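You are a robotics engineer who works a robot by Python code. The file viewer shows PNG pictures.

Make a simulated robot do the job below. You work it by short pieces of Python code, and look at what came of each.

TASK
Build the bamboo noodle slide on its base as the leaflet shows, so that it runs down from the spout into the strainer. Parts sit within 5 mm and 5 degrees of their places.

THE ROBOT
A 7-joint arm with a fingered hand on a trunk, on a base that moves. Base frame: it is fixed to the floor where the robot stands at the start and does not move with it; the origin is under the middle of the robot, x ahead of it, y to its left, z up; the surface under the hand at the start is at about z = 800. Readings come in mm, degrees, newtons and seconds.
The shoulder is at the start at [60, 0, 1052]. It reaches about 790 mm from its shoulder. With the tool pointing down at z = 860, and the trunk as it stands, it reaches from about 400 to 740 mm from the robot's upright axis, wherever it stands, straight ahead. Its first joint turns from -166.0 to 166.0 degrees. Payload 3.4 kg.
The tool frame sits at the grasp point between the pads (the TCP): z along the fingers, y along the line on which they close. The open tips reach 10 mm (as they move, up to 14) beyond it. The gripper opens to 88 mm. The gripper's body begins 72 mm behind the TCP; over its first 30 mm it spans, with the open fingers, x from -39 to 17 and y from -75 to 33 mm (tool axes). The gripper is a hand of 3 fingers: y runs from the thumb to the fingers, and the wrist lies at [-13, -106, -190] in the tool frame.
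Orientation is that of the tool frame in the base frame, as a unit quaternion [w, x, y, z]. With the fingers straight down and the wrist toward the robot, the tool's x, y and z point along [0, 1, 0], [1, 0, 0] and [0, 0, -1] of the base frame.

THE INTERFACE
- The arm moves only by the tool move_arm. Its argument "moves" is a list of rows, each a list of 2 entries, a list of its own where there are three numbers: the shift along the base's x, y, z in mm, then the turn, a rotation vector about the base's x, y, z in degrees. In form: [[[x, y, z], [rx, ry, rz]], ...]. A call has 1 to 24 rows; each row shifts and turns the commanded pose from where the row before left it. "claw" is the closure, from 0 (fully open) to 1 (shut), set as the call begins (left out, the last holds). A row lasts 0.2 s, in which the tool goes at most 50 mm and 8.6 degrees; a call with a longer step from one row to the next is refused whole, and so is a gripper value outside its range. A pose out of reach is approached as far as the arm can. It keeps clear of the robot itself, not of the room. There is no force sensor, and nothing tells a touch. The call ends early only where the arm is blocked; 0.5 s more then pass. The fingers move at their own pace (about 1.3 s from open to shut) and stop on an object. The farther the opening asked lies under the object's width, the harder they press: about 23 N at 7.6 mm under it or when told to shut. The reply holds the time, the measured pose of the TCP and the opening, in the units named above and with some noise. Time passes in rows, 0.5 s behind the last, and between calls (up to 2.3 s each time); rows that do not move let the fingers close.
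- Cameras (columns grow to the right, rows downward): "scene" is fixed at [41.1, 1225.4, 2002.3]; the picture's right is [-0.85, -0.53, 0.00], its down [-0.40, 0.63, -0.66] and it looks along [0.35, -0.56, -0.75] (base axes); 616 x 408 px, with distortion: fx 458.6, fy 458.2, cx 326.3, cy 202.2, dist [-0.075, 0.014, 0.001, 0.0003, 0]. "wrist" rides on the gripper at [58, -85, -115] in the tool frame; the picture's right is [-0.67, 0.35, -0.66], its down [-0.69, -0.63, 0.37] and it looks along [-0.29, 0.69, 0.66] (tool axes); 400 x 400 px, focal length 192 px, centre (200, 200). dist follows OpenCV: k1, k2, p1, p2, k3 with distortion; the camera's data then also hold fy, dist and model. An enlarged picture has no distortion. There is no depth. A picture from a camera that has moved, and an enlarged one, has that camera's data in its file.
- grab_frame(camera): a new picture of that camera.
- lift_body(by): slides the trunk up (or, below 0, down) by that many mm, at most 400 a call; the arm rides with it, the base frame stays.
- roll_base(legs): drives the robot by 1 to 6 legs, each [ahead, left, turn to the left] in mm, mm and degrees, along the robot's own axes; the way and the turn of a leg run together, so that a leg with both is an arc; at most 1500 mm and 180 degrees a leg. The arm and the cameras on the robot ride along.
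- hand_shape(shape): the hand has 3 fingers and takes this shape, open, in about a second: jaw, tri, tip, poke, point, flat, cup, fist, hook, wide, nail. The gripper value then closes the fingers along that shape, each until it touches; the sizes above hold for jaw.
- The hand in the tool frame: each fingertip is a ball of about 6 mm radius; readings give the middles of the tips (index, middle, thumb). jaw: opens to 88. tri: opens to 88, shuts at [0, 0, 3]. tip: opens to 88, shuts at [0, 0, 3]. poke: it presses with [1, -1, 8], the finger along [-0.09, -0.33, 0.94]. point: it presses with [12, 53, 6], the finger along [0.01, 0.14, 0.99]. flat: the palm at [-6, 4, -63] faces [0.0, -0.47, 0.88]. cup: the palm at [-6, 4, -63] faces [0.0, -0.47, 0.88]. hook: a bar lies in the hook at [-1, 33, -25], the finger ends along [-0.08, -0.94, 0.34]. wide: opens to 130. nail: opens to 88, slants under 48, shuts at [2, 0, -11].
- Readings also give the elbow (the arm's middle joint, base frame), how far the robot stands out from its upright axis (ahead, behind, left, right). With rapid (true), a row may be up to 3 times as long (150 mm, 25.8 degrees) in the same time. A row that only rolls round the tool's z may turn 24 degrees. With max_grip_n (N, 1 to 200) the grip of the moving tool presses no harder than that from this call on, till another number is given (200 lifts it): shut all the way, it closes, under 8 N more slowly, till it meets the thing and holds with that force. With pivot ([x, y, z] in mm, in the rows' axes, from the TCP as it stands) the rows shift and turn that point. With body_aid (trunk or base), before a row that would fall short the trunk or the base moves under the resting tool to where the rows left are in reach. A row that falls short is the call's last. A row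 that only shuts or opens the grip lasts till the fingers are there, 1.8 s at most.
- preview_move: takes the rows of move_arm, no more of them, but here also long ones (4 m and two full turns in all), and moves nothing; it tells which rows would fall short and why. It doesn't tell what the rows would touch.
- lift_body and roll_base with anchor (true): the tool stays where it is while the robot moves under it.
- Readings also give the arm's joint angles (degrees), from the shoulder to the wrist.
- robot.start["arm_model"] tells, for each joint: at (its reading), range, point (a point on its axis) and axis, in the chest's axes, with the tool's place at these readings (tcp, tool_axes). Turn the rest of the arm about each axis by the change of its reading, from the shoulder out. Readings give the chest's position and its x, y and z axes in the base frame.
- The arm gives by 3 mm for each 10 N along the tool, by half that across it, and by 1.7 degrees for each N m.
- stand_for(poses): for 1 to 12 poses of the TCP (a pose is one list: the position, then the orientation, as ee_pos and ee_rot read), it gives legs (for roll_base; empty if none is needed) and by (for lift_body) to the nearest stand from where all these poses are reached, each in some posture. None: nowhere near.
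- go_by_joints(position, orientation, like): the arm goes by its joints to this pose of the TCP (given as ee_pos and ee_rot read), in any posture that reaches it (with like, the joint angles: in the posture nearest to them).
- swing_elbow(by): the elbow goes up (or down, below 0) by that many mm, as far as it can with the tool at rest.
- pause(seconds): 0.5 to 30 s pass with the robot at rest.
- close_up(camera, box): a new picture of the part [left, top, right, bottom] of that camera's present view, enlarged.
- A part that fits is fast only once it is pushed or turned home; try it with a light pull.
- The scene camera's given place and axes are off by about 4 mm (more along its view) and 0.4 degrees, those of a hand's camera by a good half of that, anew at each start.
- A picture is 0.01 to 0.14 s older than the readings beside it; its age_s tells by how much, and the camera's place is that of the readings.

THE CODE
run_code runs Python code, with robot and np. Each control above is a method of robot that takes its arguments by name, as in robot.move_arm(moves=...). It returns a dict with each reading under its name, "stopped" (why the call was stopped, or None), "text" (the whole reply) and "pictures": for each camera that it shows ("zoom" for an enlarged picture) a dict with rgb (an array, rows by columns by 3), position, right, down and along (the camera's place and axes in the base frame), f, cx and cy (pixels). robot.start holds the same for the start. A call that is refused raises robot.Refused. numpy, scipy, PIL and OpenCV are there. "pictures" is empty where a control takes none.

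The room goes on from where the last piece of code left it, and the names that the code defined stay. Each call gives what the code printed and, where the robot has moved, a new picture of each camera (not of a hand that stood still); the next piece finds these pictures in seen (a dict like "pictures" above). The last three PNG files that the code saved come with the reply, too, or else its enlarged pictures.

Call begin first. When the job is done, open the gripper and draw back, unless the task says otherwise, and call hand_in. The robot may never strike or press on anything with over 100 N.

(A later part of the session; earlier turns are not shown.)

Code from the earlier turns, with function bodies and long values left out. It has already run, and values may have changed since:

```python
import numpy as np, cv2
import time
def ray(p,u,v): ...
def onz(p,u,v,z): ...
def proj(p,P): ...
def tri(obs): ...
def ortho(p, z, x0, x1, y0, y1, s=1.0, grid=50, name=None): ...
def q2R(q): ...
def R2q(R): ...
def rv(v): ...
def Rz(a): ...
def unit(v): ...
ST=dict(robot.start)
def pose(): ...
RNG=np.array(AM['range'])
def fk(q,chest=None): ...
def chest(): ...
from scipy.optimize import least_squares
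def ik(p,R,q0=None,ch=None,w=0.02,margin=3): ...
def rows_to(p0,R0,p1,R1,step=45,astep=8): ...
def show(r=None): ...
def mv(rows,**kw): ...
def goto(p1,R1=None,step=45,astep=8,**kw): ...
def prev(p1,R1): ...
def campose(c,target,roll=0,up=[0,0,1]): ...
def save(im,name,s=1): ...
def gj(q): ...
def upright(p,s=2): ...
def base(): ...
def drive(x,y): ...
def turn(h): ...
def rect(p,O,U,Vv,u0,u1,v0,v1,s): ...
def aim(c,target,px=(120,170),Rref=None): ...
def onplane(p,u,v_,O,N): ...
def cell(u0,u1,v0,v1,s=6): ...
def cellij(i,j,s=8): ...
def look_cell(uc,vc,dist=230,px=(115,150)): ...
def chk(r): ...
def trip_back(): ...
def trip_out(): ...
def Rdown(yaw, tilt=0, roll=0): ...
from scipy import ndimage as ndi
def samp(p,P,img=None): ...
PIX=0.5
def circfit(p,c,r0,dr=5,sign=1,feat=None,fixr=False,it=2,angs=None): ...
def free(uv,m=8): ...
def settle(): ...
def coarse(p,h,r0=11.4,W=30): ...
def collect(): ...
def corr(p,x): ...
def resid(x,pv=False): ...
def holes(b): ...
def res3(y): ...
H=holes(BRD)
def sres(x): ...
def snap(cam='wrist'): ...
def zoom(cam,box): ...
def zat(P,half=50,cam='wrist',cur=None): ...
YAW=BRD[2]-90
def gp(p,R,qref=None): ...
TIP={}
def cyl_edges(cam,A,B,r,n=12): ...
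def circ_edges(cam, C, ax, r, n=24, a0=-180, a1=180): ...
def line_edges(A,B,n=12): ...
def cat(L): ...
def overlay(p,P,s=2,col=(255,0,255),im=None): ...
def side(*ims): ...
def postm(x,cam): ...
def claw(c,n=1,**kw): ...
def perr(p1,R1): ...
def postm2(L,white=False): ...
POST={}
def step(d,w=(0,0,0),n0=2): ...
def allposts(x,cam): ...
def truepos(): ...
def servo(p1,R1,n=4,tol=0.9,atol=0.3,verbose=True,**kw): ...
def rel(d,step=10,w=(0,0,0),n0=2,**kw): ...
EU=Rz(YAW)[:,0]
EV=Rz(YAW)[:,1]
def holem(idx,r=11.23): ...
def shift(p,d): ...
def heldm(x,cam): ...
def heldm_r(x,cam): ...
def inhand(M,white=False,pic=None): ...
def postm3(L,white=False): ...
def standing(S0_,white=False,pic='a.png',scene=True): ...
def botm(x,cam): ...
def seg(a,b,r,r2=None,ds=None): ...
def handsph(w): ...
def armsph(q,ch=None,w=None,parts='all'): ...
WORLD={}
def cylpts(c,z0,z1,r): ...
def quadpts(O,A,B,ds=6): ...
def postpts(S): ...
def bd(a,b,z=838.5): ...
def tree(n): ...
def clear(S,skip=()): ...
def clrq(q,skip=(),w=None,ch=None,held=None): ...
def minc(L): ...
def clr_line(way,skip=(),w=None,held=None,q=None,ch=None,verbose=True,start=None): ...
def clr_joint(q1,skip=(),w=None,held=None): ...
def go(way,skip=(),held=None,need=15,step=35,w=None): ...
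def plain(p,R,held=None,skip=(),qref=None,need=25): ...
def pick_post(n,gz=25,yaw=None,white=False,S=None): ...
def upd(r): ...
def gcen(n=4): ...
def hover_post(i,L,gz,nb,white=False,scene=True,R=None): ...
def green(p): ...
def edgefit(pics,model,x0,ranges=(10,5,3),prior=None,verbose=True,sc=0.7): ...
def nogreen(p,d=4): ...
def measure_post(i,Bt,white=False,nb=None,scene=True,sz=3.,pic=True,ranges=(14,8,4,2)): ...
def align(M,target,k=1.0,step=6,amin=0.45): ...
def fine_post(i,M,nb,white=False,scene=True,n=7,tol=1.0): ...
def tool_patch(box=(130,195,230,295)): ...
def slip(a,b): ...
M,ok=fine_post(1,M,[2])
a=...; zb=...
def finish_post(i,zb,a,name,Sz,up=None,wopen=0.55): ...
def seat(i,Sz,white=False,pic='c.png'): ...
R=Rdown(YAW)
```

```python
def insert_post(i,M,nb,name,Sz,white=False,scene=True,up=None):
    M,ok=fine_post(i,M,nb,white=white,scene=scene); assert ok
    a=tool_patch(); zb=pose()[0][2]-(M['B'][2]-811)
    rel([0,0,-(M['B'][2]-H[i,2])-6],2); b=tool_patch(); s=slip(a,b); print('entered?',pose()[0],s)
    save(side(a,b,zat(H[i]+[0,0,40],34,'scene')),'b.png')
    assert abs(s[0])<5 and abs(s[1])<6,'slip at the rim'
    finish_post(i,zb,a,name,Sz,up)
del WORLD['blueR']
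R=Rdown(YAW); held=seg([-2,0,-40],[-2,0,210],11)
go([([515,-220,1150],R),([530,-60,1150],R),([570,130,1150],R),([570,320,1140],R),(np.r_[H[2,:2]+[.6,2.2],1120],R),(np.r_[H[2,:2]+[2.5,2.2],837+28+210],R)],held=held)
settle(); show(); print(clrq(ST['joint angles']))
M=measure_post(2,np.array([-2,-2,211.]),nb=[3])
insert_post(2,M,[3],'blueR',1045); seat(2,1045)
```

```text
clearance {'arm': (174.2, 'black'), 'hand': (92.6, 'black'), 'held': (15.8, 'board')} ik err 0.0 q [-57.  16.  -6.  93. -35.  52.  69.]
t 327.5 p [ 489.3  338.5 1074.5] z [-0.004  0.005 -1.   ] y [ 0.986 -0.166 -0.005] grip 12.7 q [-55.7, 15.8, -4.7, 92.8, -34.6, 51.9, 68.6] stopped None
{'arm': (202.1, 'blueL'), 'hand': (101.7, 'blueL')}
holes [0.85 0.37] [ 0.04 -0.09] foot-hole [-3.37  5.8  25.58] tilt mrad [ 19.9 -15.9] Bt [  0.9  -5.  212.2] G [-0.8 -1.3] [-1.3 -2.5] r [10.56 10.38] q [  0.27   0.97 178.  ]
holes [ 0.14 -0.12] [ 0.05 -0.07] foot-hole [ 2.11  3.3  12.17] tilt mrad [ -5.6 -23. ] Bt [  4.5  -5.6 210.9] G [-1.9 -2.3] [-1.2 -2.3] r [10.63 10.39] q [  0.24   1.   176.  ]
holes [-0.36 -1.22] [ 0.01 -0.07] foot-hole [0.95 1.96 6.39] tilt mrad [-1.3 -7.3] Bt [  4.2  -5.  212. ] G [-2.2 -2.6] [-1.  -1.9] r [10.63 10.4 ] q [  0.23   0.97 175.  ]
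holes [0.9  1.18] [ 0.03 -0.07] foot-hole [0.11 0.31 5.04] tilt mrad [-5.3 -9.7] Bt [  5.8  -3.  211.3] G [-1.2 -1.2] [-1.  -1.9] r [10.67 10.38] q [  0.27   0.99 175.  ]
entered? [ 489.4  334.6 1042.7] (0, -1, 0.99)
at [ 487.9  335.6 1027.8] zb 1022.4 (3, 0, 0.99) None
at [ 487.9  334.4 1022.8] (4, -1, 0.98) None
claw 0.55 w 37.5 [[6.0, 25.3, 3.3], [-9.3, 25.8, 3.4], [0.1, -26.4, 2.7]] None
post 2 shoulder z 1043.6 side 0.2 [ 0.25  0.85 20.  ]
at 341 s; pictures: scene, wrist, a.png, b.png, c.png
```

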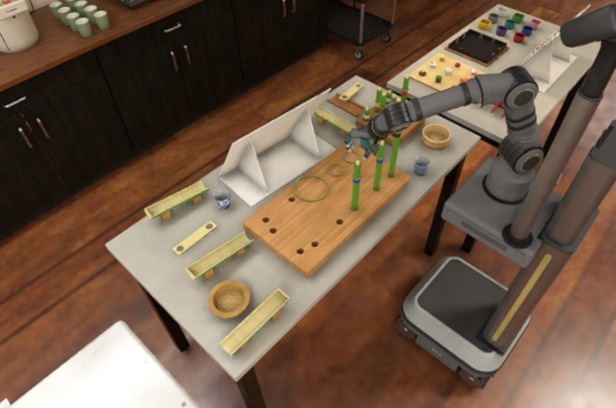

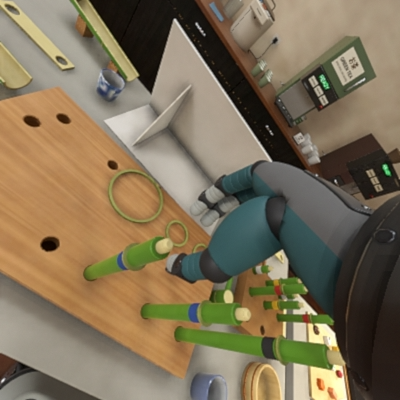

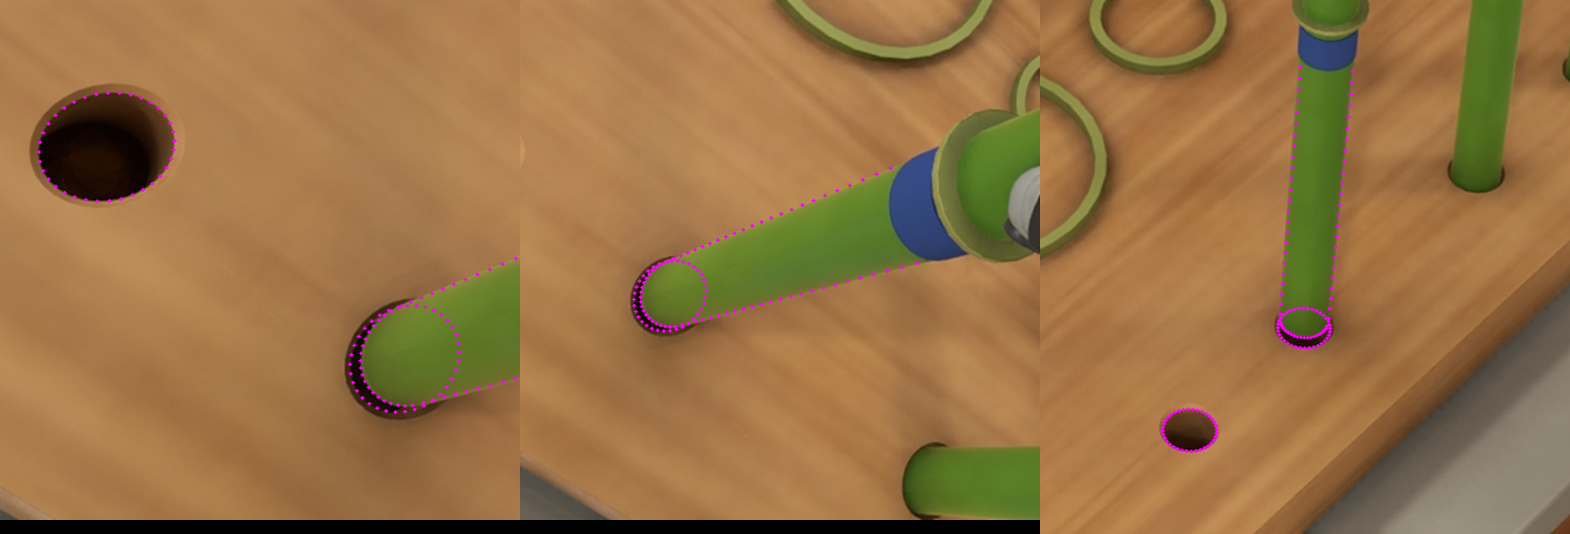

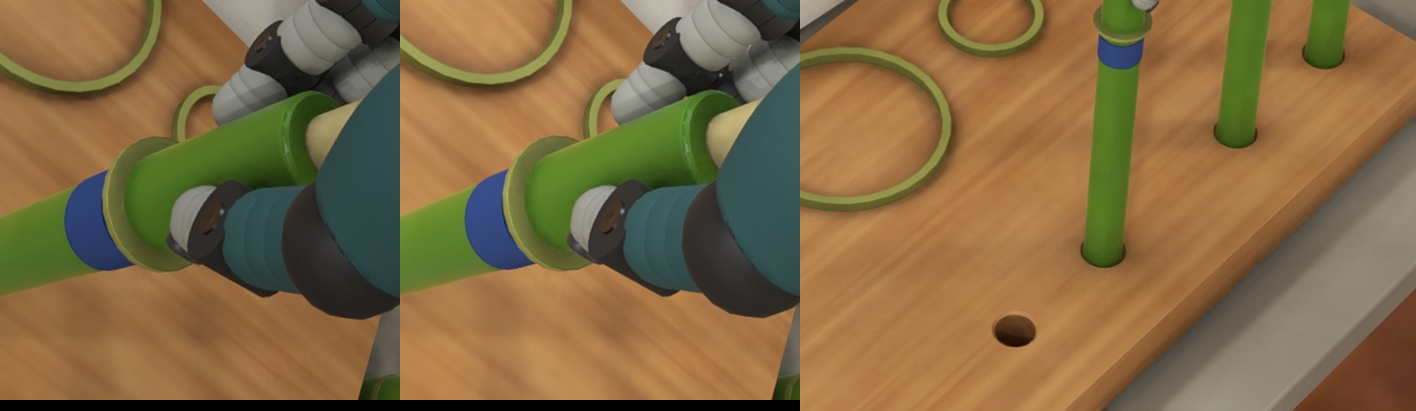

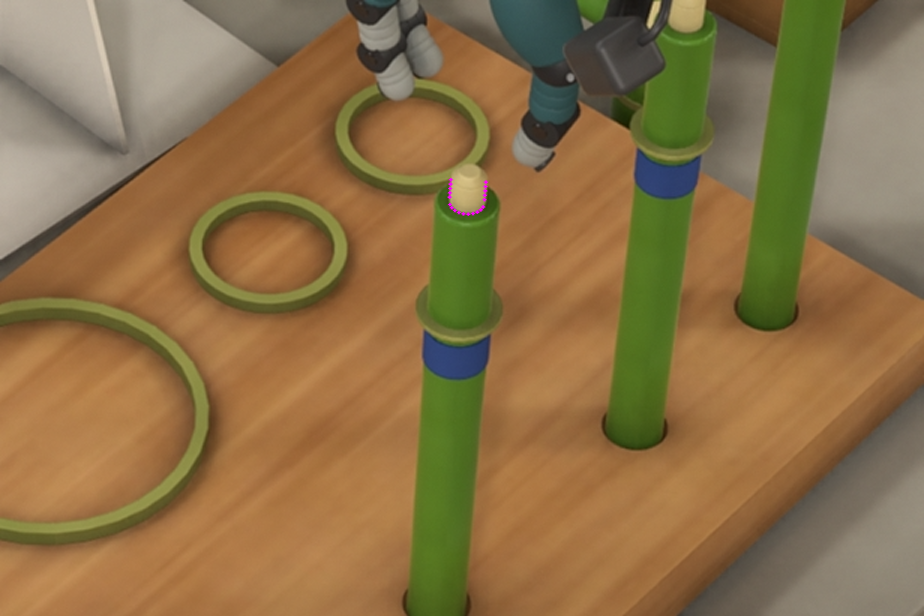

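```python
def T(u,v,z=0): return np.r_[H[0,:2],z]+EU*u+EV*v
def uv_(P): d=np.r_[np.asarray(P,float)[:2]-H[0,:2],0]; return np.array([d@EU,d@EV])
def stand(u,v,held=None,need=25,skip=(),h=None):
    b=base(); P=T(u,v); d=np.r_[P[:2]-b[:2],0]; cp,cR=chest()
    o=minc([clrq(ST['joint angles'],skip,None,(cp+d*t,cR),held) for t in np.linspace(0,1,int(np.linalg.norm(d)/15)+2)]); print('roll',o)
    assert min(x[0] for x in o.values())>need
    chk(drive(P[0],P[1])); h=YAW if h is None else h
    if abs((base()[2]-h+180)%360-180)>1.5: chk(turn(h))
R=Rdown(YAW)
go([(np.r_[H[2,:2],1190],R),([560,-80,1190],R)])
seat(0,1101,pic=None)
pick_post('redL',S=np.r_[POST['redL'][:2],991])
rel([0,0,40],5); rel([0,0,25],10); del WORLD['redL']
held=seg([-2,0,-40],[-2,0,156],11)
go([([605,-80,1180],R),(T(100,-100,1180),R)],held=held)
stand(-412,330,held)
go([(T(100,280,1120),R),(np.r_[H[3,:2]+[2.5,2.2],1080],R),(np.r_[H[3,:2]+[2.5,2.2],837+28+156],R)],held=held)
settle(); show(); print(clrq(ST['joint angles']))
M=measure_post(3,np.array([-2,-2,156.]),nb=[4])
```

```text
clearance {'arm': (203.6, 'blueR'), 'hand': (34.7, 'blueR')} ik err 0.0 q [-15.  14. -33.  76.  20.  57. -20.]
post 0 shoulder z 1099.8 side -0.3 [ 0.21  0.95 20.  ]
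clearance {'arm': (172.5, 'black'), 'hand': (25.0, 'redL')} ik err 0.0 q [ -8.  29. -24.  85.  30.  35. -29.]
clearance {'arm': (133.8, 'redL'), 'hand': (60.2, 'yelM')} ik err 0.0 q [ -6.  34. -20.  90.  39.  25. -38.]
servo err [0.8  0.57 0.  ] [0.01 0.16 0.03]
claw 1.0 w 13.9 [[5.3, 12.2, 3.2], [-10.3, 11.5, 4.2], [-0.4, -14.9, 1.6]] None
t 350.6 p [612.6 -85.9 965.9] z [ 0.003 -0.    -1.   ] y [ 0.986 -0.165  0.003] grip 13.9 q [-5.0, 33.7, -19.4, 89.8, 38.7, 25.1, -38.3] stopped None
clearance {'arm': (177.6, 'black'), 'hand': (104.0, 'yelM'), 'held': (48.6, 'whiteL')} ik err 0.0 q [-30.   1. -28.  92.  -1.  50.   3.]
roll {'arm': (206.4, 'black'), 'hand': (96.3, 'black'), 'held': (77.0, 'black')}
base [ 94.3 522.7 -10.2] None
clearance {'arm': (140.2, 'blueR'), 'hand': (52.9, 'blueR'), 'held': (15.8, 'board')} ik err 0.0 q [-24. -16. -32. 136.  -6.  21.  -6.]
t 363.8 p [ 501.5  410.7 1019.6] z [-0.002 -0.001 -1.   ] y [ 0.986 -0.166 -0.001] grip 14.5 q [-24.4, -15.3, -33.1, 135.8, -4.9, 20.7, -6.9] stopped None
{'arm': (137.6, 'blueR'), 'hand': (50.7, 'blueR')}
holes [0.27 0.65] [-0.12  0.01] foot-hole [ 0.98  2.32 29.28] tilt mrad [ -6.  -15.8] Bt [  1.3  -1.7 153.6] G [-1.5 -2.4] [-1.  -2.4] r [10.6  10.36] q [  0.26   1.   183.  ]
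at 364 s; pictures: scene, wrist, a.png
```

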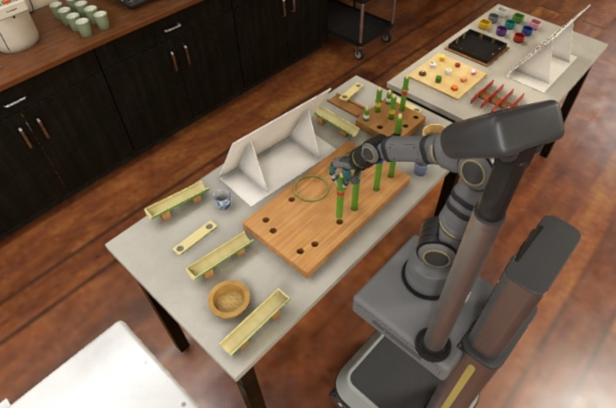

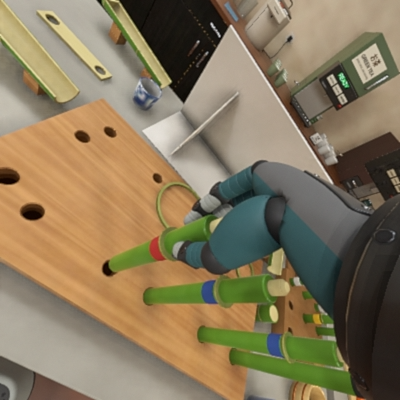

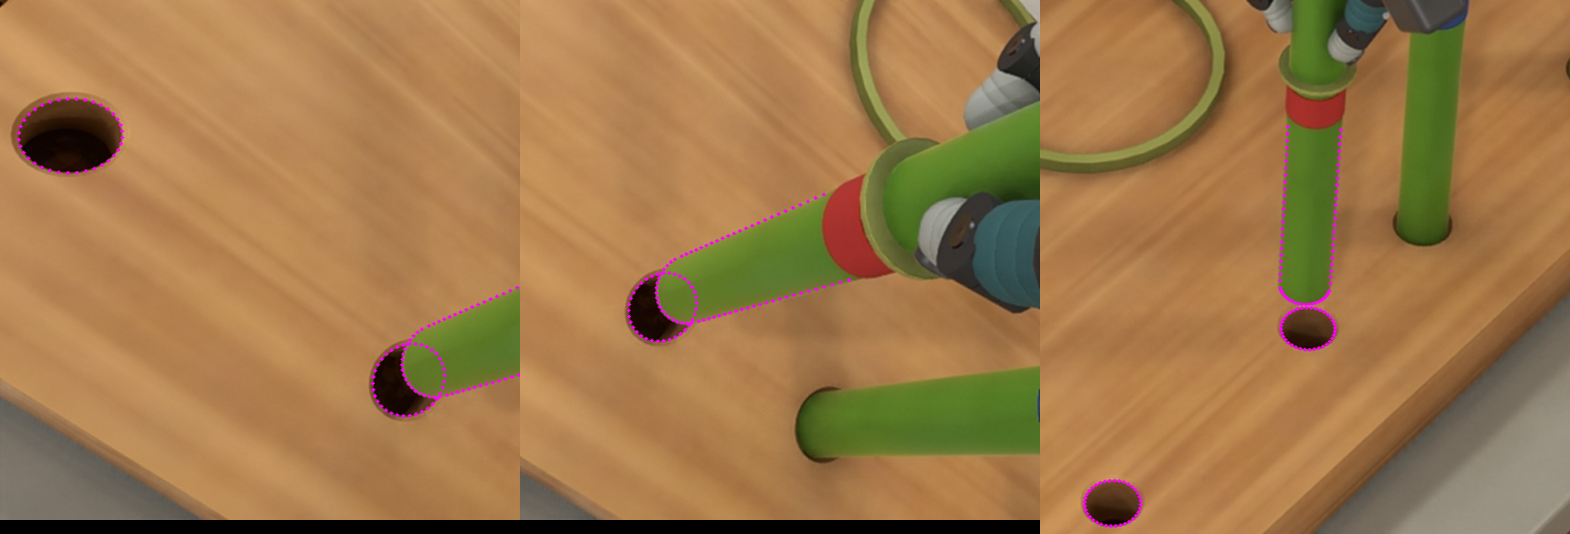

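```python
r=upd(robot.roll_base(legs=[[-70,0,0]],anchor=True)); print(r['stopped']); 
r=upd(robot.lift_body(by=-70,anchor=True)); settle(); show(); print(base(),ST['trunk travel left (down, up)'])
p,R=pose(); clr_line([(p-[0,0,56],R)])
M=measure_post(3,M['Bt'],nb=[4])
insert_post(3,M,[4],'redL',990); seat(3,990)
```

```text
None
t 368.0 p [ 498.9  412.2 1020. ] z [-0.002 -0.001 -1.   ] y [ 0.986 -0.166 -0.001] grip 13.7 q [-32.4, -4.1, -40.0, 113.0, 4.9, 33.7, -12.0] stopped None
[ 29.  532.8 -10.3] [-493.0, 97.0]
clearance {'arm': (101.9, 'blueR'), 'hand': (42.9, 'blueR')} ik err 0.0 q [-32.   1. -41. 120.  15.  24. -21.]
holes [ 1.37 -0.4 ] [-0.11  0.02] foot-hole [-2.72 -1.63 29.35] tilt mrad [-4.3 25. ] Bt [ -5.2  -0.6 153.9] G [-1.8 -2.1] [-1.2 -2.3] r [10.55 10.31] q [  0.28   0.95 178.  ]
holes [-0.26 -0.39] [-0.1   0.02] foot-hole [ 0.57 -1.55 11.2 ] tilt mrad [5.  7.5] Bt [ -6.2  -1.8 155.7] G [-2.2 -2.1] [-1.2 -2.1] r [10.68 10.4 ] q [  0.29   0.98 186.  ]
holes [-0.65  1.52] [-0.13  0.03] foot-hole [-0.21  1.24  5.82] tilt mrad [ 15.1 -20.6] Bt [ -3.5  -4.3 156. ] G [-1.7 -2. ] [-1.5 -2. ] r [10.68 10.41] q [  0.05   1.   188.  ]
holes [0.04 0.25] [-0.11  0.03] foot-hole [ 0.34 -0.18  5.89] tilt mrad [-1.   5.6] Bt [ -4.6  -3.2 155.9] G [-1.9 -1.9] [-1.5 -2. ] r [10.67 10.39] q [  0.24   1.   182.  ]
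entered? [500.3 410.6 985.2] (0, 0, 1.0)
at [501.1 412.7 971.1] zb 967.0 (0, 1, 0.99) None
at [500.3 412.7 965.9] (0, 1, 0.98) None
claw 0.55 w 38.5 [[5.5, 27.0, 1.9], [-9.1, 24.6, 3.5], [0.1, -27.6, 2.8]] None
post 3 shoulder z 992.0 side -0.1 [ 0.24  1.   20.  ]
at 381 s; pictures: scene, wrist, a.png, b.png, c.png
```

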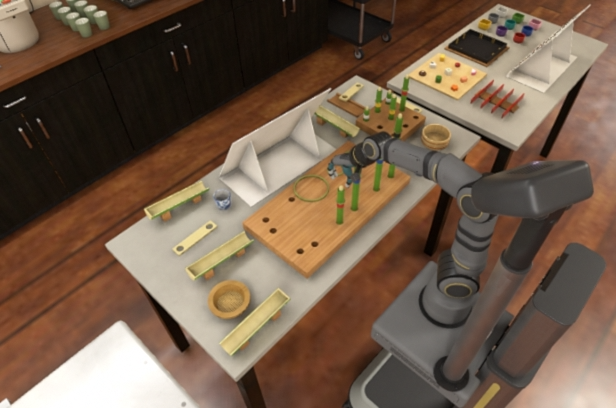

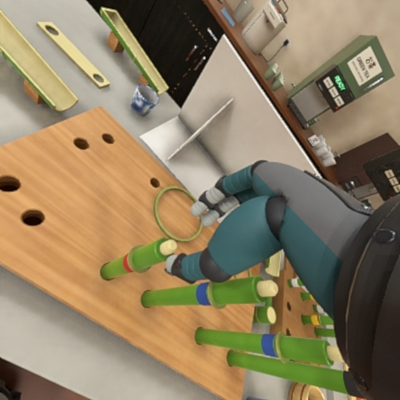

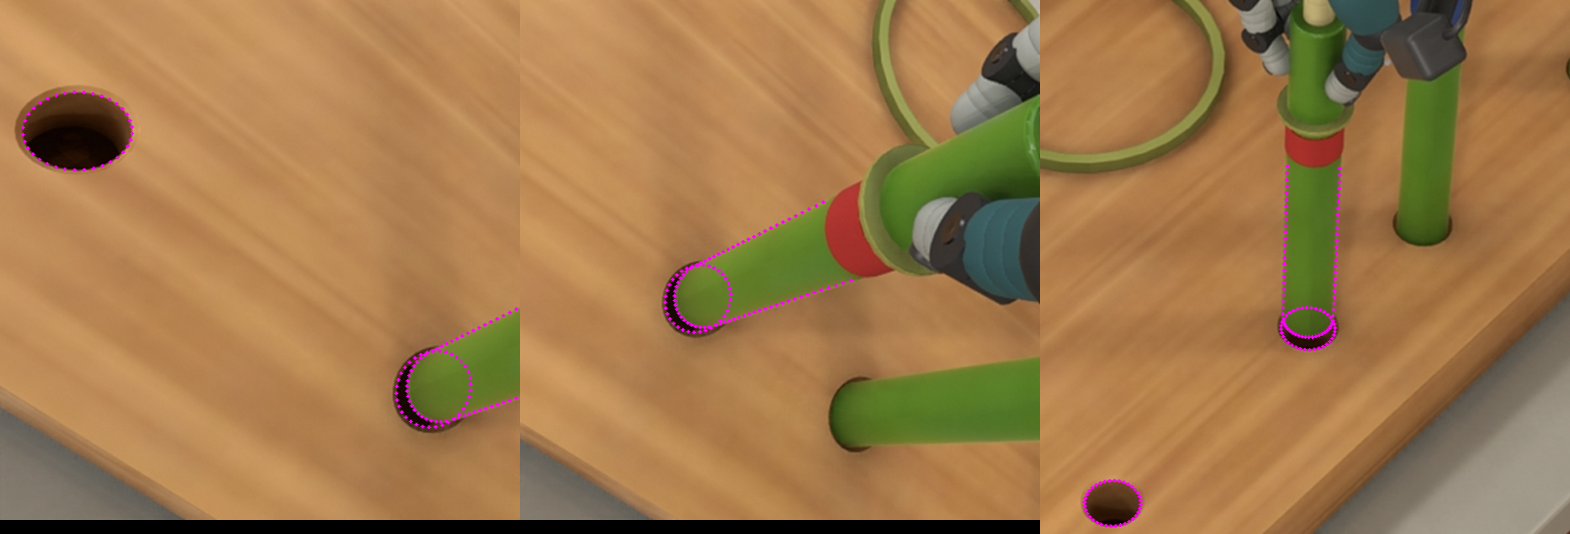

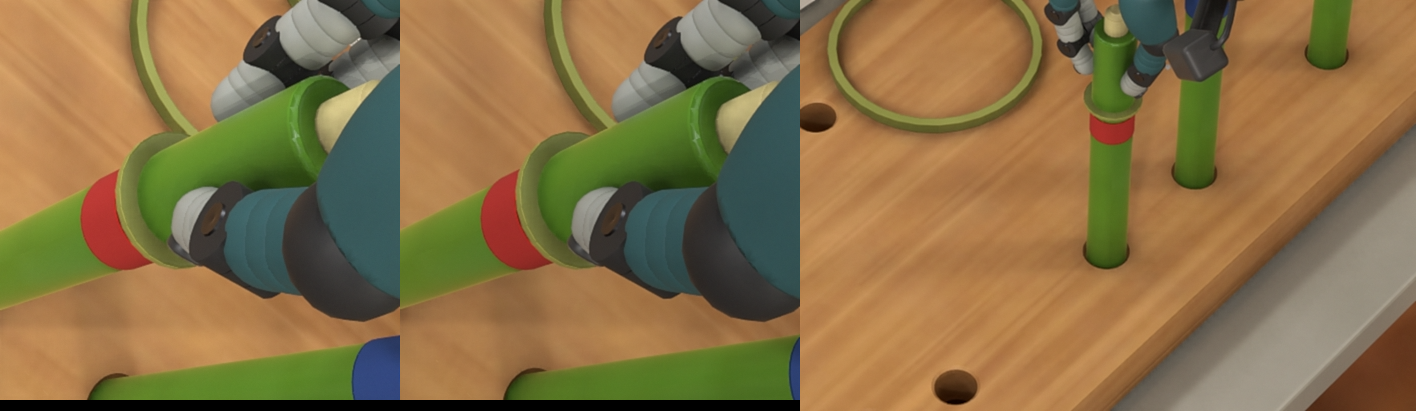

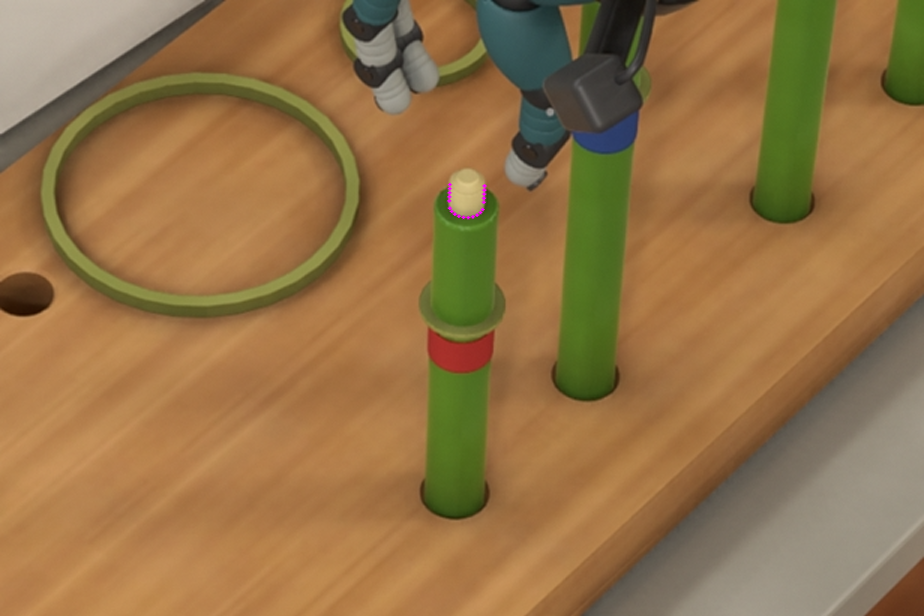

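```python
R=Rdown(YAW)
go([(np.r_[H[3,:2],1180],R),(T(40,320,1190),R)])
stand(-415,-165)
plain(T(130,-300,1150),R)
pick_post('redR',S=np.r_[POST['redR'][:2],992])
rel([0,0,40],5); rel([0,0,25],10); del WORLD['redR']
held=seg([-2,0,-40],[-2,0,156],11)
go([([585,-230,1180],R),(T(100,-165,1180),R)],held=held)
stand(-480,400,held)
go([(T(50,400,1120),R),(np.r_[H[4,:2]+[2.5,2.2],1080],R),(np.r_[H[4,:2]+[2.5,2.2],837+28+156],R)],held=held)
settle(); show(); print(clrq(ST['joint angles']))
M=measure_post(4,np.array([-2,-2,156.]),nb=[5])
```

```text
clearance {'arm': (163.5, 'blueR'), 'hand': (37.0, 'redL')} ik err 0.0 q [-30.   8. -37.  71.   9.  66.  -6.]
roll {'arm': (210.9, 'black'), 'hand': (82.6, 'black')}
base [15.6 28.8 -9.7] None
joint path {'arm': (253.0, 'table'), 'hand': (136.6, 'redR')}
t 389.1 p [ 530.6 -185.8 1149.7] z [-0.002 -0.001 -1.   ] y [ 0.986 -0.165 -0.001] grip 38.5 q [21.3, 14.6, 1.4, 67.3, 13.0, 63.5, -22.3] stopped None
clearance {'arm': (193.5, 'redR'), 'hand': (23.8, 'redR')} ik err 0.0 q [ 23.  30.   2.  67.  16.  50. -28.]
clearance {'arm': (132.4, 'redR'), 'hand': (58.9, 'yelM')} ik err 0.0 q [ 25.  32.   4.  77.  18.  38. -33.]
servo err [-0.31 -0.32 -1.  ] [-0.22  0.26  0.19]
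claw 1.0 w 13.7 [[4.8, 11.2, 3.4], [-10.0, 14.7, 3.1], [-0.1, -13.7, 3.2]] None
t 396.9 p [ 587.7 -231.8  967.8] z [ 0.005  0.004 -1.   ] y [ 0.986 -0.168  0.004] grip 13.7 q [24.4, 32.2, 3.9, 76.1, 18.1, 38.2, -32.6] stopped None
clearance {'arm': (217.3, 'black'), 'hand': (102.3, 'yelM'), 'held': (46.6, 'yelM')} ik err 3.9 q [ 5.  2.  5. 77.  0. 64. -0.]
Traceback (most recent call last):
  File "code60", line 9, in <module>
    go([([585,-230,1180],R),(T(100,-165,1180),R)],held=held)
    ~~^^^^^^^^^^^^^^^^^^^^^^^^^^^^^^^^^^^^^^^^^^^^^^^^^^^^^^
  File "code52", line 4, in go
    assert e<1.5,'reach'; assert min(v[0] for v in o.values())>need,'clearance'
           ^^^^^
AssertionError: reach
at 400 s; pictures: scene, wrist
```

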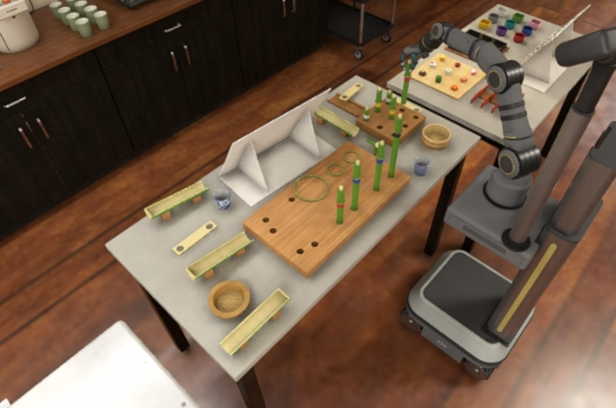

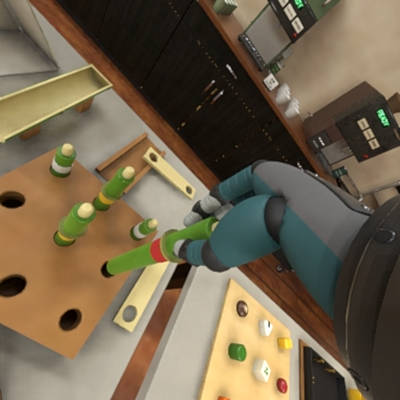

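```python
go([([585,-230,1100],R),(T(140,-165,1180),R)],held=held)
stand(-480,400,held)
go([(T(60,400,1120),R),(np.r_[H[4,:2]+[2.5,2.2],1080],R),(np.r_[H[4,:2]+[2.5,2.2],837+28+156],R)],held=held)
settle(); show(); print(clrq(ST['joint angles']))
M=measure_post(4,np.array([-2,-2,156.]),nb=[5])
insert_post(4,M,[5],'redR',992); seat(4,992)
```

```text
clearance {'arm': (244.7, 'black'), 'hand': (101.0, 'yelM'), 'held': (14.1, 'yelM')} ik err 0.0 q [ 3. 12.  4. 64. -1. 66. -0.]
Traceback (most recent call last):
  File "code61", line 2, in <module>
    go([([585,-230,1100],R),(T(140,-165,1180),R)],held=held)
    ~~^^^^^^^^^^^^^^^^^^^^^^^^^^^^^^^^^^^^^^^^^^^^^^^^^^^^^^
  File "code52", line 4, in go
    assert e<1.5,'reach'; assert min(v[0] for v in o.values())>need,'clearance'
                                 ^^^^^^^^^^^^^^^^^^^^^^^^^^^^^^^^^^
AssertionError: clearance
at 400 s; pictures: none, as the robot has not moved
```

```python
go([([570,-225,1145],R),(T(140,-165,1180),R)],held=held)
stand(-480,400,held)
go([(T(60,400,1120),R),(np.r_[H[4,:2]+[2.5,2.2],1080],R),(np.r_[H[4,:2]+[2.5,2.2],837+28+156],R)],held=held)
settle(); show(); print(clrq(ST['joint angles']))
M=measure_post(4,np.array([-2,-2,156.]),nb=[5])
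insert_post(4,M,[5],'redR',992); seat(4,992)
```

```text
clearance {'arm': (244.8, 'black'), 'hand': (102.1, 'yelM'), 'held': (41.0, 'yelM')} ik err 0.0 q [ 3. 12.  4. 64. -1. 66.  0.]
roll {'arm': (192.5, 'black'), 'hand': (112.0, 'black'), 'held': (73.2, 'redL')}
base [ 42.1 604.2  -8.9] None
clearance {'arm': (195.1, 'blueR'), 'hand': (101.0, 'redL'), 'held': (15.8, 'board')} ik err 0.0 q [  4.  -5.   2. 115.   2.  34.  -2.]
t 411.6 p [ 521.8  530.7 1019.7] z [ 0.  0. -1.] y [ 0.986 -0.165  0.   ] grip 13.2 q [4.0, -4.9, 2.3, 114.3, 1.9, 33.6, -2.5] stopped None
{'arm': (194.9, 'blueR'), 'hand': (102.2, 'redL')}
holes [-0.45  0.46] [-0.05 -0.12] foot-hole [-0.33  3.55 28.1 ] tilt mrad [  7.9 -22.7] Bt [  0.   -4.3 154.8] G [-3.2 -2.6] [-1.3 -1.2] r [10.57 10.39] q [  0.24   1.   187.  ]
holes [-0.3  -1.04] [-0.04 -0.11] foot-hole [-0.21 -0.73 13.71] tilt mrad [-8.2  1.7] Bt [ -1.6  -2.9 157.5] G [-3.2 -2.3] [-1.2 -1. ] r [10.6 10.4] q [  0.27   0.93 186.  ]
holes [ 0.27 -1.21] [-0.03 -0.07] foot-hole [-0.03 -2.08  4.47] tilt mrad [-8.9 15.9] Bt [ -2.8  -1.6 155.5] G [-3.1 -2.3] [-1.2 -1. ] r [10.7  10.37] q [  0.27   0.9  187.  ]
holes [-0.24  0.43] [-0.05 -0.07] foot-hole [-0.75  1.08  6.19] tilt mrad [ 12.1 -14.6] Bt [ -0.8  -3.8 155.6] G [-3.5 -2.6] [-1.2 -1. ] r [10.62 10.43] q [  0.25   0.95 191.  ]
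holes [-0.49 -0.47] [-0.05 -0.07] foot-hole [-0.27  0.32  5.82] tilt mrad [ 6.5 -2.6] Bt [ -1.7  -4.4 155.6] G [-3.8 -3. ] [-1.2 -1. ] r [10.64 10.41] q [  0.28   0.92 189.  ]
entered? [520.7 528.6 987.8] (-2, 0, 0.99)
at [521.3 531.3 969.8] zb 966.6 (1, 2, 0.99) None
at [520.9 531.2 966.6] (2, 1, 0.99) None
claw 0.55 w 39.9 [[5.2, 23.8, 3.7], [-9.1, 26.0, 3.2], [-0.1, -27.1, 1.9]] None
post 4 shoulder z 991.5 side -0.2 [ 0.28  0.95 20.  ]
at 426 s; pictures: scene, wrist, a.png, b.png, c.png
```

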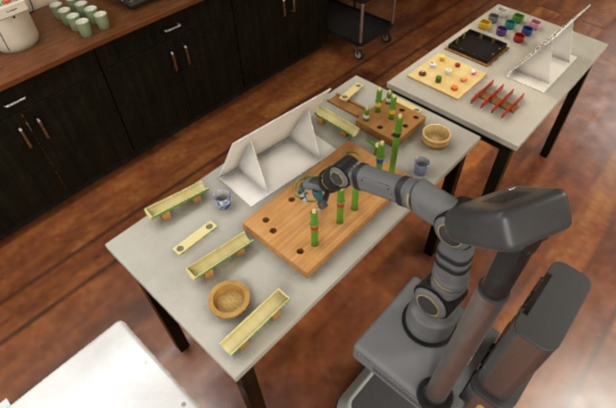

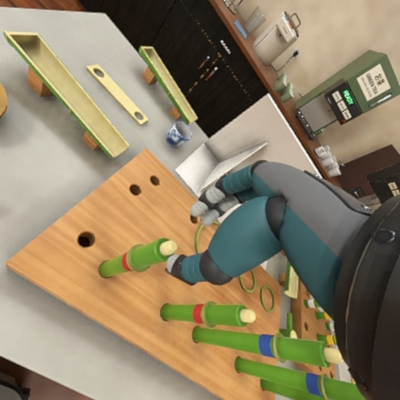

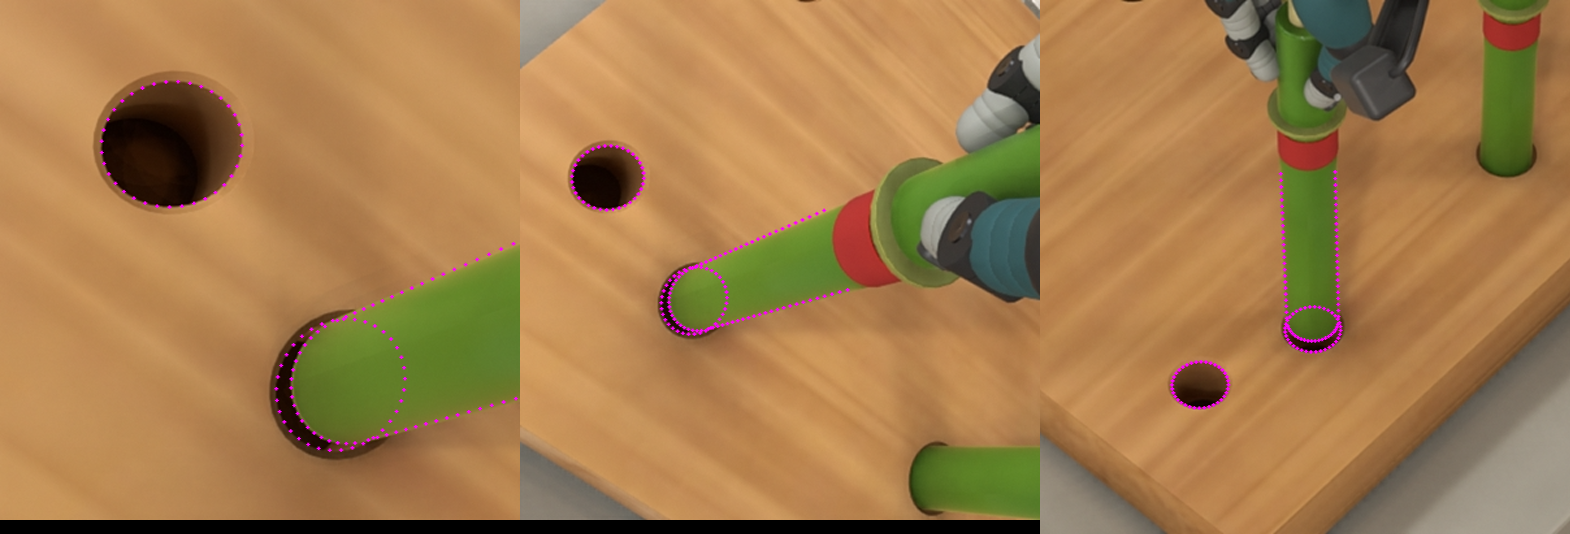

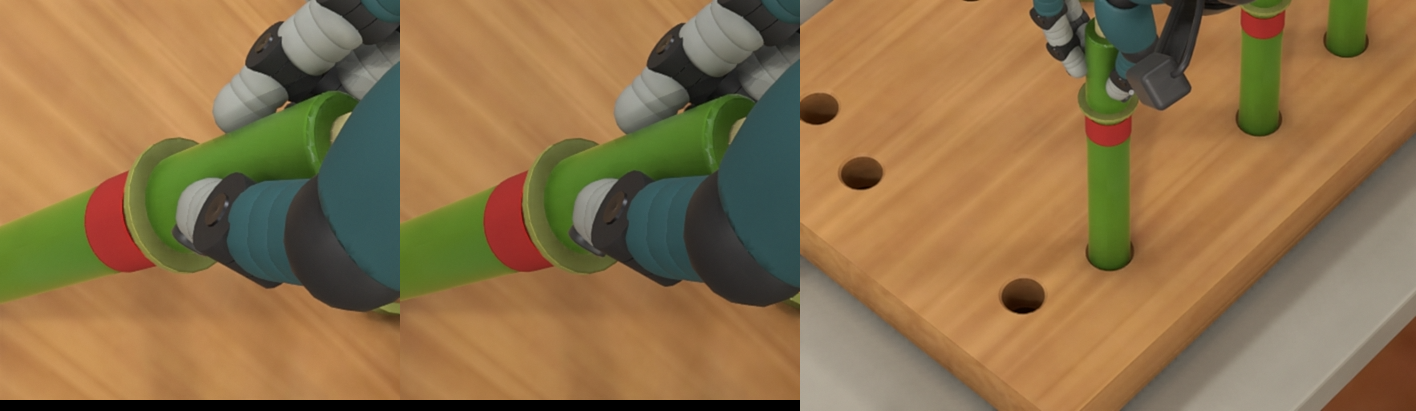

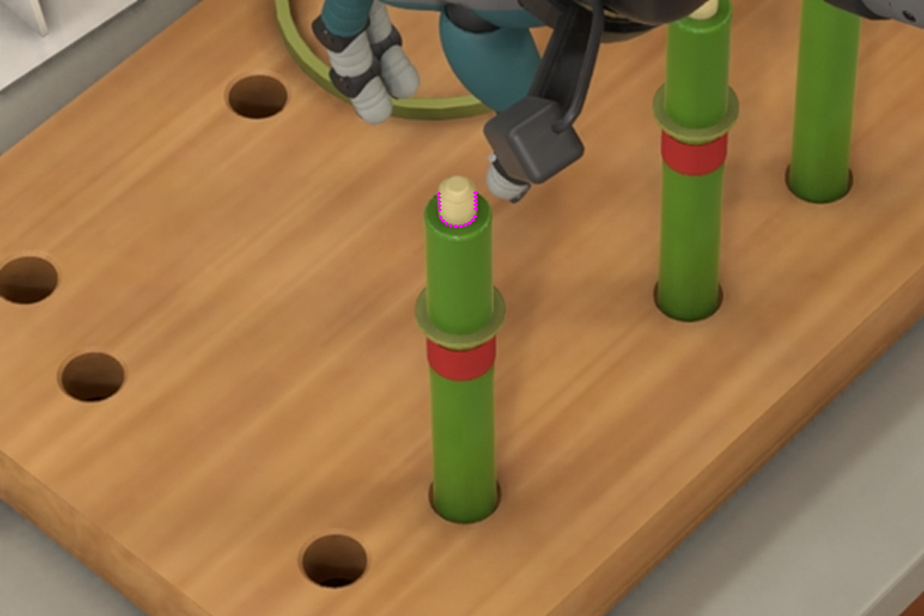

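```python
def mkchest(u,v,zc,h=None):
    h=YAW if h is None else h
    return (T(u,v,zc),Rz(h))
def qplain(p,R,ch,q6=55):
    cp,cR=ch; d=cR.T@(np.asarray(p,float)+R@[-13,-106,-190]-cp); q0=np.array([-np.degrees(np.arctan2(d[1],d[0]-60)),10,0,85,0,q6,0.])
    return ik(np.asarray(p,float),R,q0,ch)
def margin(q): return float(np.minimum(q-RNG[:,0],RNG[:,1]-q).min())
def search(posefun,yaws,us,vs,zs,skip=(),w=42,top=6,held=None):
    out=[]
    for y in yaws:
      for u in us:
        for v in vs:
          for zc in zs:
            ch=mkchest(u,v,zc); p,R=posefun(y); q,e1,e2=qplain(p,R,ch)
            if e1>0.5 or e2>0.3: continue
            o=clrq(q,skip,w,ch,held); sc=min(o['arm'][0]-25,o['hand'][0]*1.5,60)+min(margin(q),25)*0.5+min(abs(q[5]),30)*0.5+min(q[3],65)*0.4
            out.append((round(sc,1),y,u,v,zc,o,q.round()))
    out.sort(key=lambda t:-t[0])
    for o in out[:top]: print(o)
    return out
t0=time.time()
for i,zt in((8,870),(7,870),(5,920),(6,915)):
    print('hole',i); search(lambda y:(np.r_[H[i,:2],zt],Rdown(YAW+y)),[-60,-30,0,30],[-380,-450],[350,450,550,650],[1020,1110],skip=('board',),top=4)
print(time.time()-t0)
```

```text
hole 8
(np.float64(97.7), -60, -380, 550, 1110, {'arm': (74.6, 'redR'), 'hand': (57.6, 'table')}, array([ -7.,  56., -37.,  85.,   5.,  19.,  47.]))
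(np.float64(97.3), -60, -380, 650, 1110, {'arm': (72.9, 'redR'), 'hand': (57.6, 'table')}, array([ 14.,  61., -26.,  70.,   1.,  22.,  38.]))
(np.float64(96.8), -60, -380, 450, 1110, {'arm': (72.3, 'redR'), 'hand': (57.6, 'table')}, array([-26.,  56., -44.,  93.,   6.,  22.,  59.]))
(np.float64(96.0), -60, -380, 350, 1110, {'arm': (67.8, 'redR'), 'hand': (57.6, 'table')}, array([-41.,  57., -46.,  92.,   3.,  29.,  73.]))
hole 7
(113.5, -60, -380, 350, 1020, {'arm': (102.4, 'redR'), 'hand': (57.6, 'table')}, array([-47.,  46., -38.,  83., -14.,  52.,  88.]))
(113.5, -60, -380, 350, 1110, {'arm': (115.0, 'redR'), 'hand': (57.6, 'table')}, array([-50.,  60., -42.,  83.,  -3.,  42.,  88.]))
(113.5, -60, -380, 450, 1020, {'arm': (117.5, 'redR'), 'hand': (57.6, 'table')}, array([-39.,  41., -41.,  92., -14.,  41.,  79.]))
(113.5, -60, -380, 450, 1110, {'arm': (125.0, 'redR'), 'hand': (57.6, 'table')}, array([-43.,  58., -46.,  92.,   2.,  31.,  75.]))
hole 5
(79.8, -30, -450, 350, 1020, {'arm': (110.1, 'redR'), 'hand': (17.5, 'redR')}, array([-34.,   8., -10., 120., -48.,  39.,  89.]))
(np.float64(77.1), 0, -450, 650, 1020, {'arm': (91.7, 'redR'), 'hand': (16.6, 'redR')}, array([ 54.,  14.,  21., 112.,  35.,  27., -64.]))
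(np.float64(77.0), -30, -450, 450, 1020, {'arm': (109.2, 'redR'), 'hand': (17.4, 'redR')}, array([-11.,   3.,  -3., 126., -49.,  29.,  77.]))
(76.5, 0, -380, 650, 1020, {'arm': (91.7, 'redR'), 'hand': (16.6, 'redR')}, array([ 47.,   3.,   4., 126.,  50.,  32., -82.]))
hole 6
(113.5, -60, -380, 350, 1020, {'arm': (125.4, 'redR'), 'hand': (91.6, 'redR')}, array([-51.,  31., -33.,  94., -25.,  57.,  96.]))
(113.5, -60, -380, 350, 1110, {'arm': (130.5, 'redR'), 'hand': (91.6, 'redR')}, array([-61.,  48., -46.,  97.,  -7.,  43.,  91.]))
(113.5, -60, -380, 450, 1020, {'arm': (130.0, 'redR'), 'hand': (91.6, 'redR')}, array([-36.,  23., -27., 104., -34.,  48.,  93.]))
(113.5, -60, -380, 450, 1110, {'arm': (130.4, 'redR'), 'hand': (91.6, 'redR')}, array([-56.,  46., -53., 106.,  -1.,  32.,  77.]))
24.80633521080017
at 426 s; pictures: none, as the robot has not moved
```

```python
R=Rdown(YAW)
go([(np.r_[H[4,:2],1150],R),(T(40,400,1190),R)])
stand(-412,-165)
plain(T(200,-200,1040),R); settle()
cur=snap(); Za=zat([660,-170,880],75,cur=cur)
go([(T(200,-290,1020),Rdown(YAW-25))]); settle(); cur=snap(); Zb=zat([660,-170,880],90,cur=cur); Zs=zat([660,-170,900],34,'scene')
ims=[None]*3
for n,zs in(('whiteL',888),('whiteR',888),('yelM',940),('yelF',940)):
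    wh='white' in n; S=np.r_[TIP[n][:2]+[1,-1.5],zs]; m=postm3(zs-842,wh)
    x=edgefit([Za,Zb,Zs],m,np.r_[S,0,0],ranges=(6,3,2),prior=[3,3,2,4,4]); POST[n]=x; WORLD[n]=postpts(x[:3])
    for k,q in enumerate([Za,Zb,Zs]): ims[k]=overlay(q,m(x,q)[0],2 if k<2 else 1.5,im=ims[k])
save(side(ims[0],ims[1]),'a.png');save(ims[2],'b.png')
```

```text
clearance {'arm': (206.3, 'redR'), 'hand': (35.9, 'redR')} ik err 0.0 q [ 4.  5.  2. 71.  1. 66. -1.]
roll {'arm': (208.3, 'black'), 'hand': (81.5, 'black')}
base [23.6 36.2 -9.1] None
joint path {'arm': (186.9, 'black'), 'hand': (93.4, 'yelM')}
t 432.6 p [ 617.6  -96.9 1039.2] z [-0.003  0.    -1.   ] y [ 0.986 -0.165 -0.003] grip 39.9 q [7.6, 23.3, 1.3, 75.7, 4.6, 44.4, -8.3] stopped None
clearance {'arm': (189.2, 'black'), 'hand': (55.9, 'yelM')} ik err 0.0 q [  4.  26. -11.  76.  -4.  43.  15.]
fit [680.92 -99.26 889.95   1.11   0.53] med 0.30 inl 0.88 n 162
fit [ 656.02 -246.6   887.17   -1.49   -0.5 ] med 0.26 inl 0.87 n 142
fit [ 599.89 -160.89  941.81    1.18   -3.11] med 0.60 inl 0.75 n 191
fit [ 668.29 -172.6   939.05    1.24   -1.88] med 0.48 inl 0.84 n 190
at 435 s; pictures: scene, wrist, a.png, b.png
```

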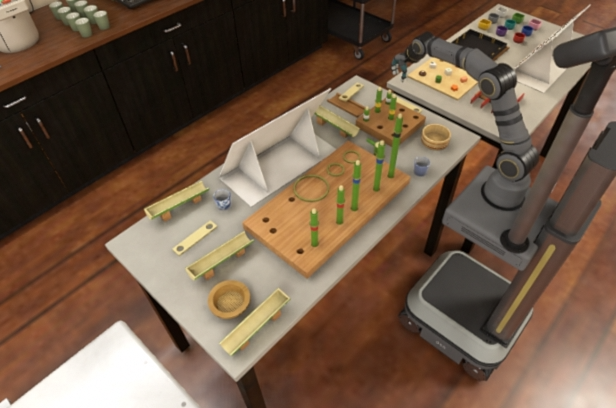

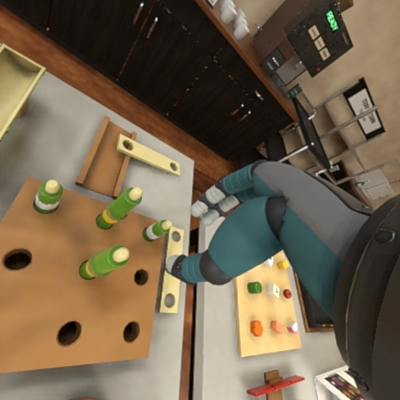

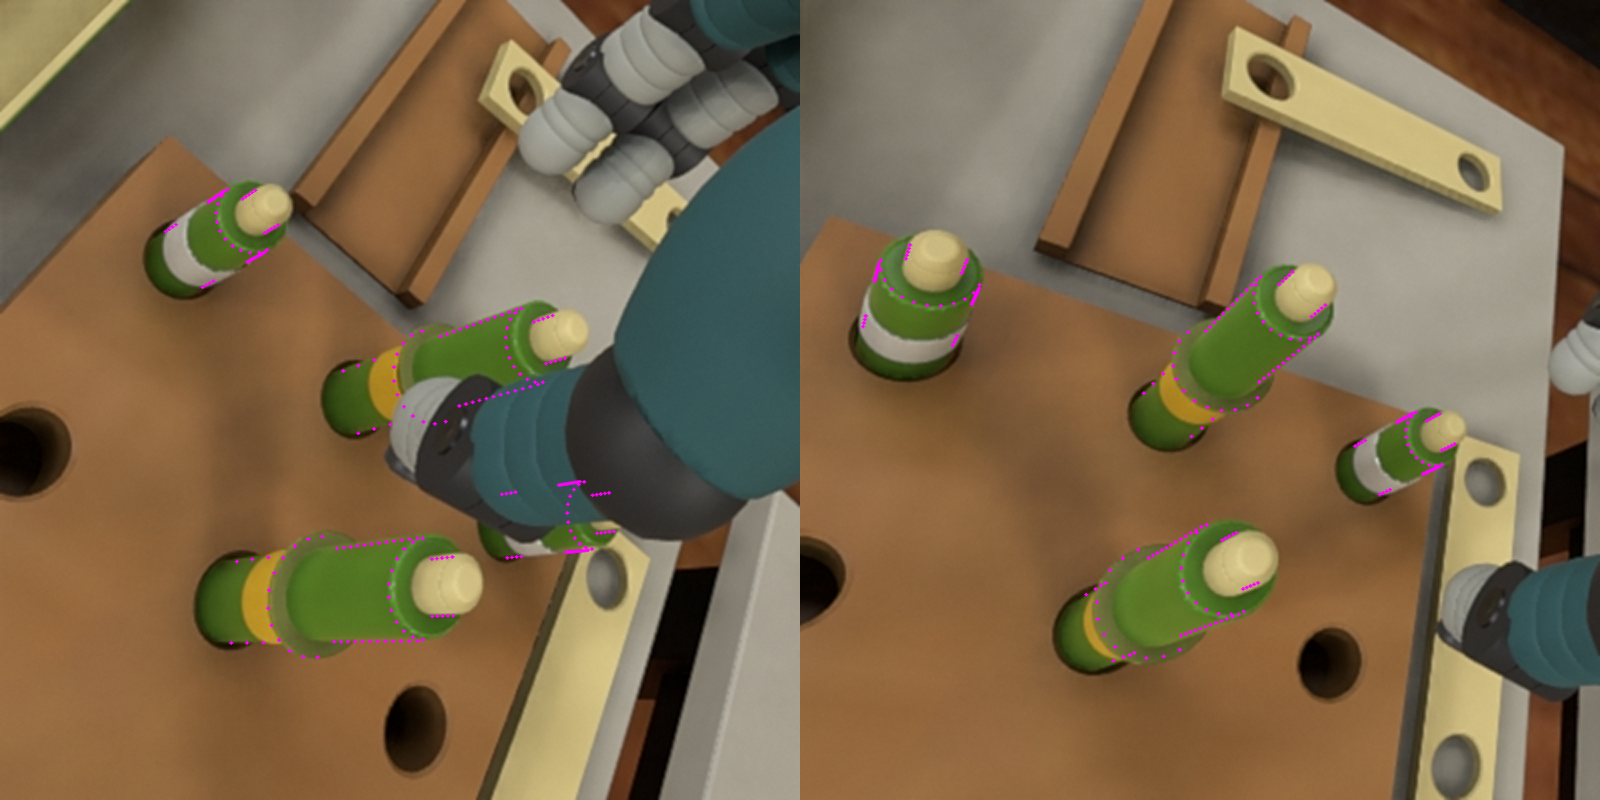

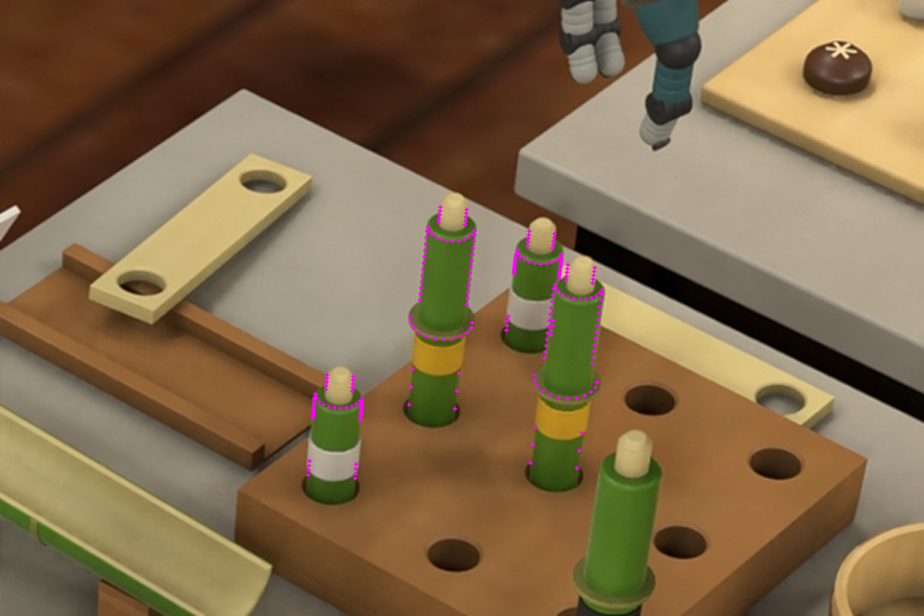

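```python
R=Rdown(YAW)
go([(T(230,-200,1030),R)])
pick_post('whiteL',gz=14,S=np.r_[POST['whiteL'][:2],888])
rel([0,0,40],5); rel([0,0,25],10); del WORLD['whiteL']
held=seg([-2,0,-28],[-2,0,63],11)
go([([680,-99,1040],R),(T(140,-165,1180),R)],held=held)
stand(-380,450,held)
R2=Rdown(YAW-60)
def over(i,R,z): return np.r_[H[i,:2],z]+R[:,0]*2+R[:,1]*2
go([(T(150,400,1150),R2),(over(8,R2,1050),R2),(over(8,R2,837+28+63),R2)],held=held)
settle(); show(); print(clrq(ST['joint angles']))
```

```text
clearance {'arm': (178.9, 'black'), 'hand': (54.6, 'yelM')} ik err 0.0 q [ 7. 31.  2. 67.  4. 46. -7.]
clearance {'arm': (127.4, 'yelM'), 'hand': (23.9, 'whiteL')} ik err 0.0 q [ 5. 43.  1. 66.  3. 35. -6.]
clearance {'arm': (72.0, 'yelM'), 'hand': (32.1, 'yelM')} ik err 0.0 q [ 6. 47.  2. 69.  3. 27. -7.]
servo err [ 0.18  0.96 -0.2 ] [-0.15  0.17  0.03]
claw 1.0 w 16.5 [[4.7, 11.9, 3.2], [-8.7, 12.3, 4.0], [0.3, -15.5, 2.4]] None
t 441.4 p [681.6 -97.8 874. ] z [ 0.003  0.003 -1.   ] y [ 0.986 -0.165  0.003] grip 16.5 q [5.8, 47.1, 1.9, 69.3, 3.2, 26.6, -6.9] stopped None
clearance {'arm': (148.5, 'black'), 'hand': (53.6, 'yelF'), 'held': (49.4, 'yelF')} ik err 0.0 q [ 3. 12.  1. 65.  1. 66. -2.]
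roll {'arm': (185.3, 'black'), 'hand': (136.3, 'black'), 'held': (128.9, 'black')}
base [150.8 630.7  -9. ] None
clearance {'arm': (104.8, 'redR'), 'hand': (80.0, 'board'), 'held': (15.6, 'board')} ik err 0.0 q [ -4.  29. -13.  89. -34.  45.  75.]
t 458.1 p [688.9 411.1 928.5] z [ 0.002 -0.002 -1.   ] y [ 0.356 -0.934  0.002] grip 13.4 q [-4.2, 29.4, -13.7, 88.7, -33.1, 44.1, 74.1] stopped None
{'arm': (104.5, 'redR'), 'hand': (80.2, 'board')}
at 458 s; pictures: scene, wrist
```

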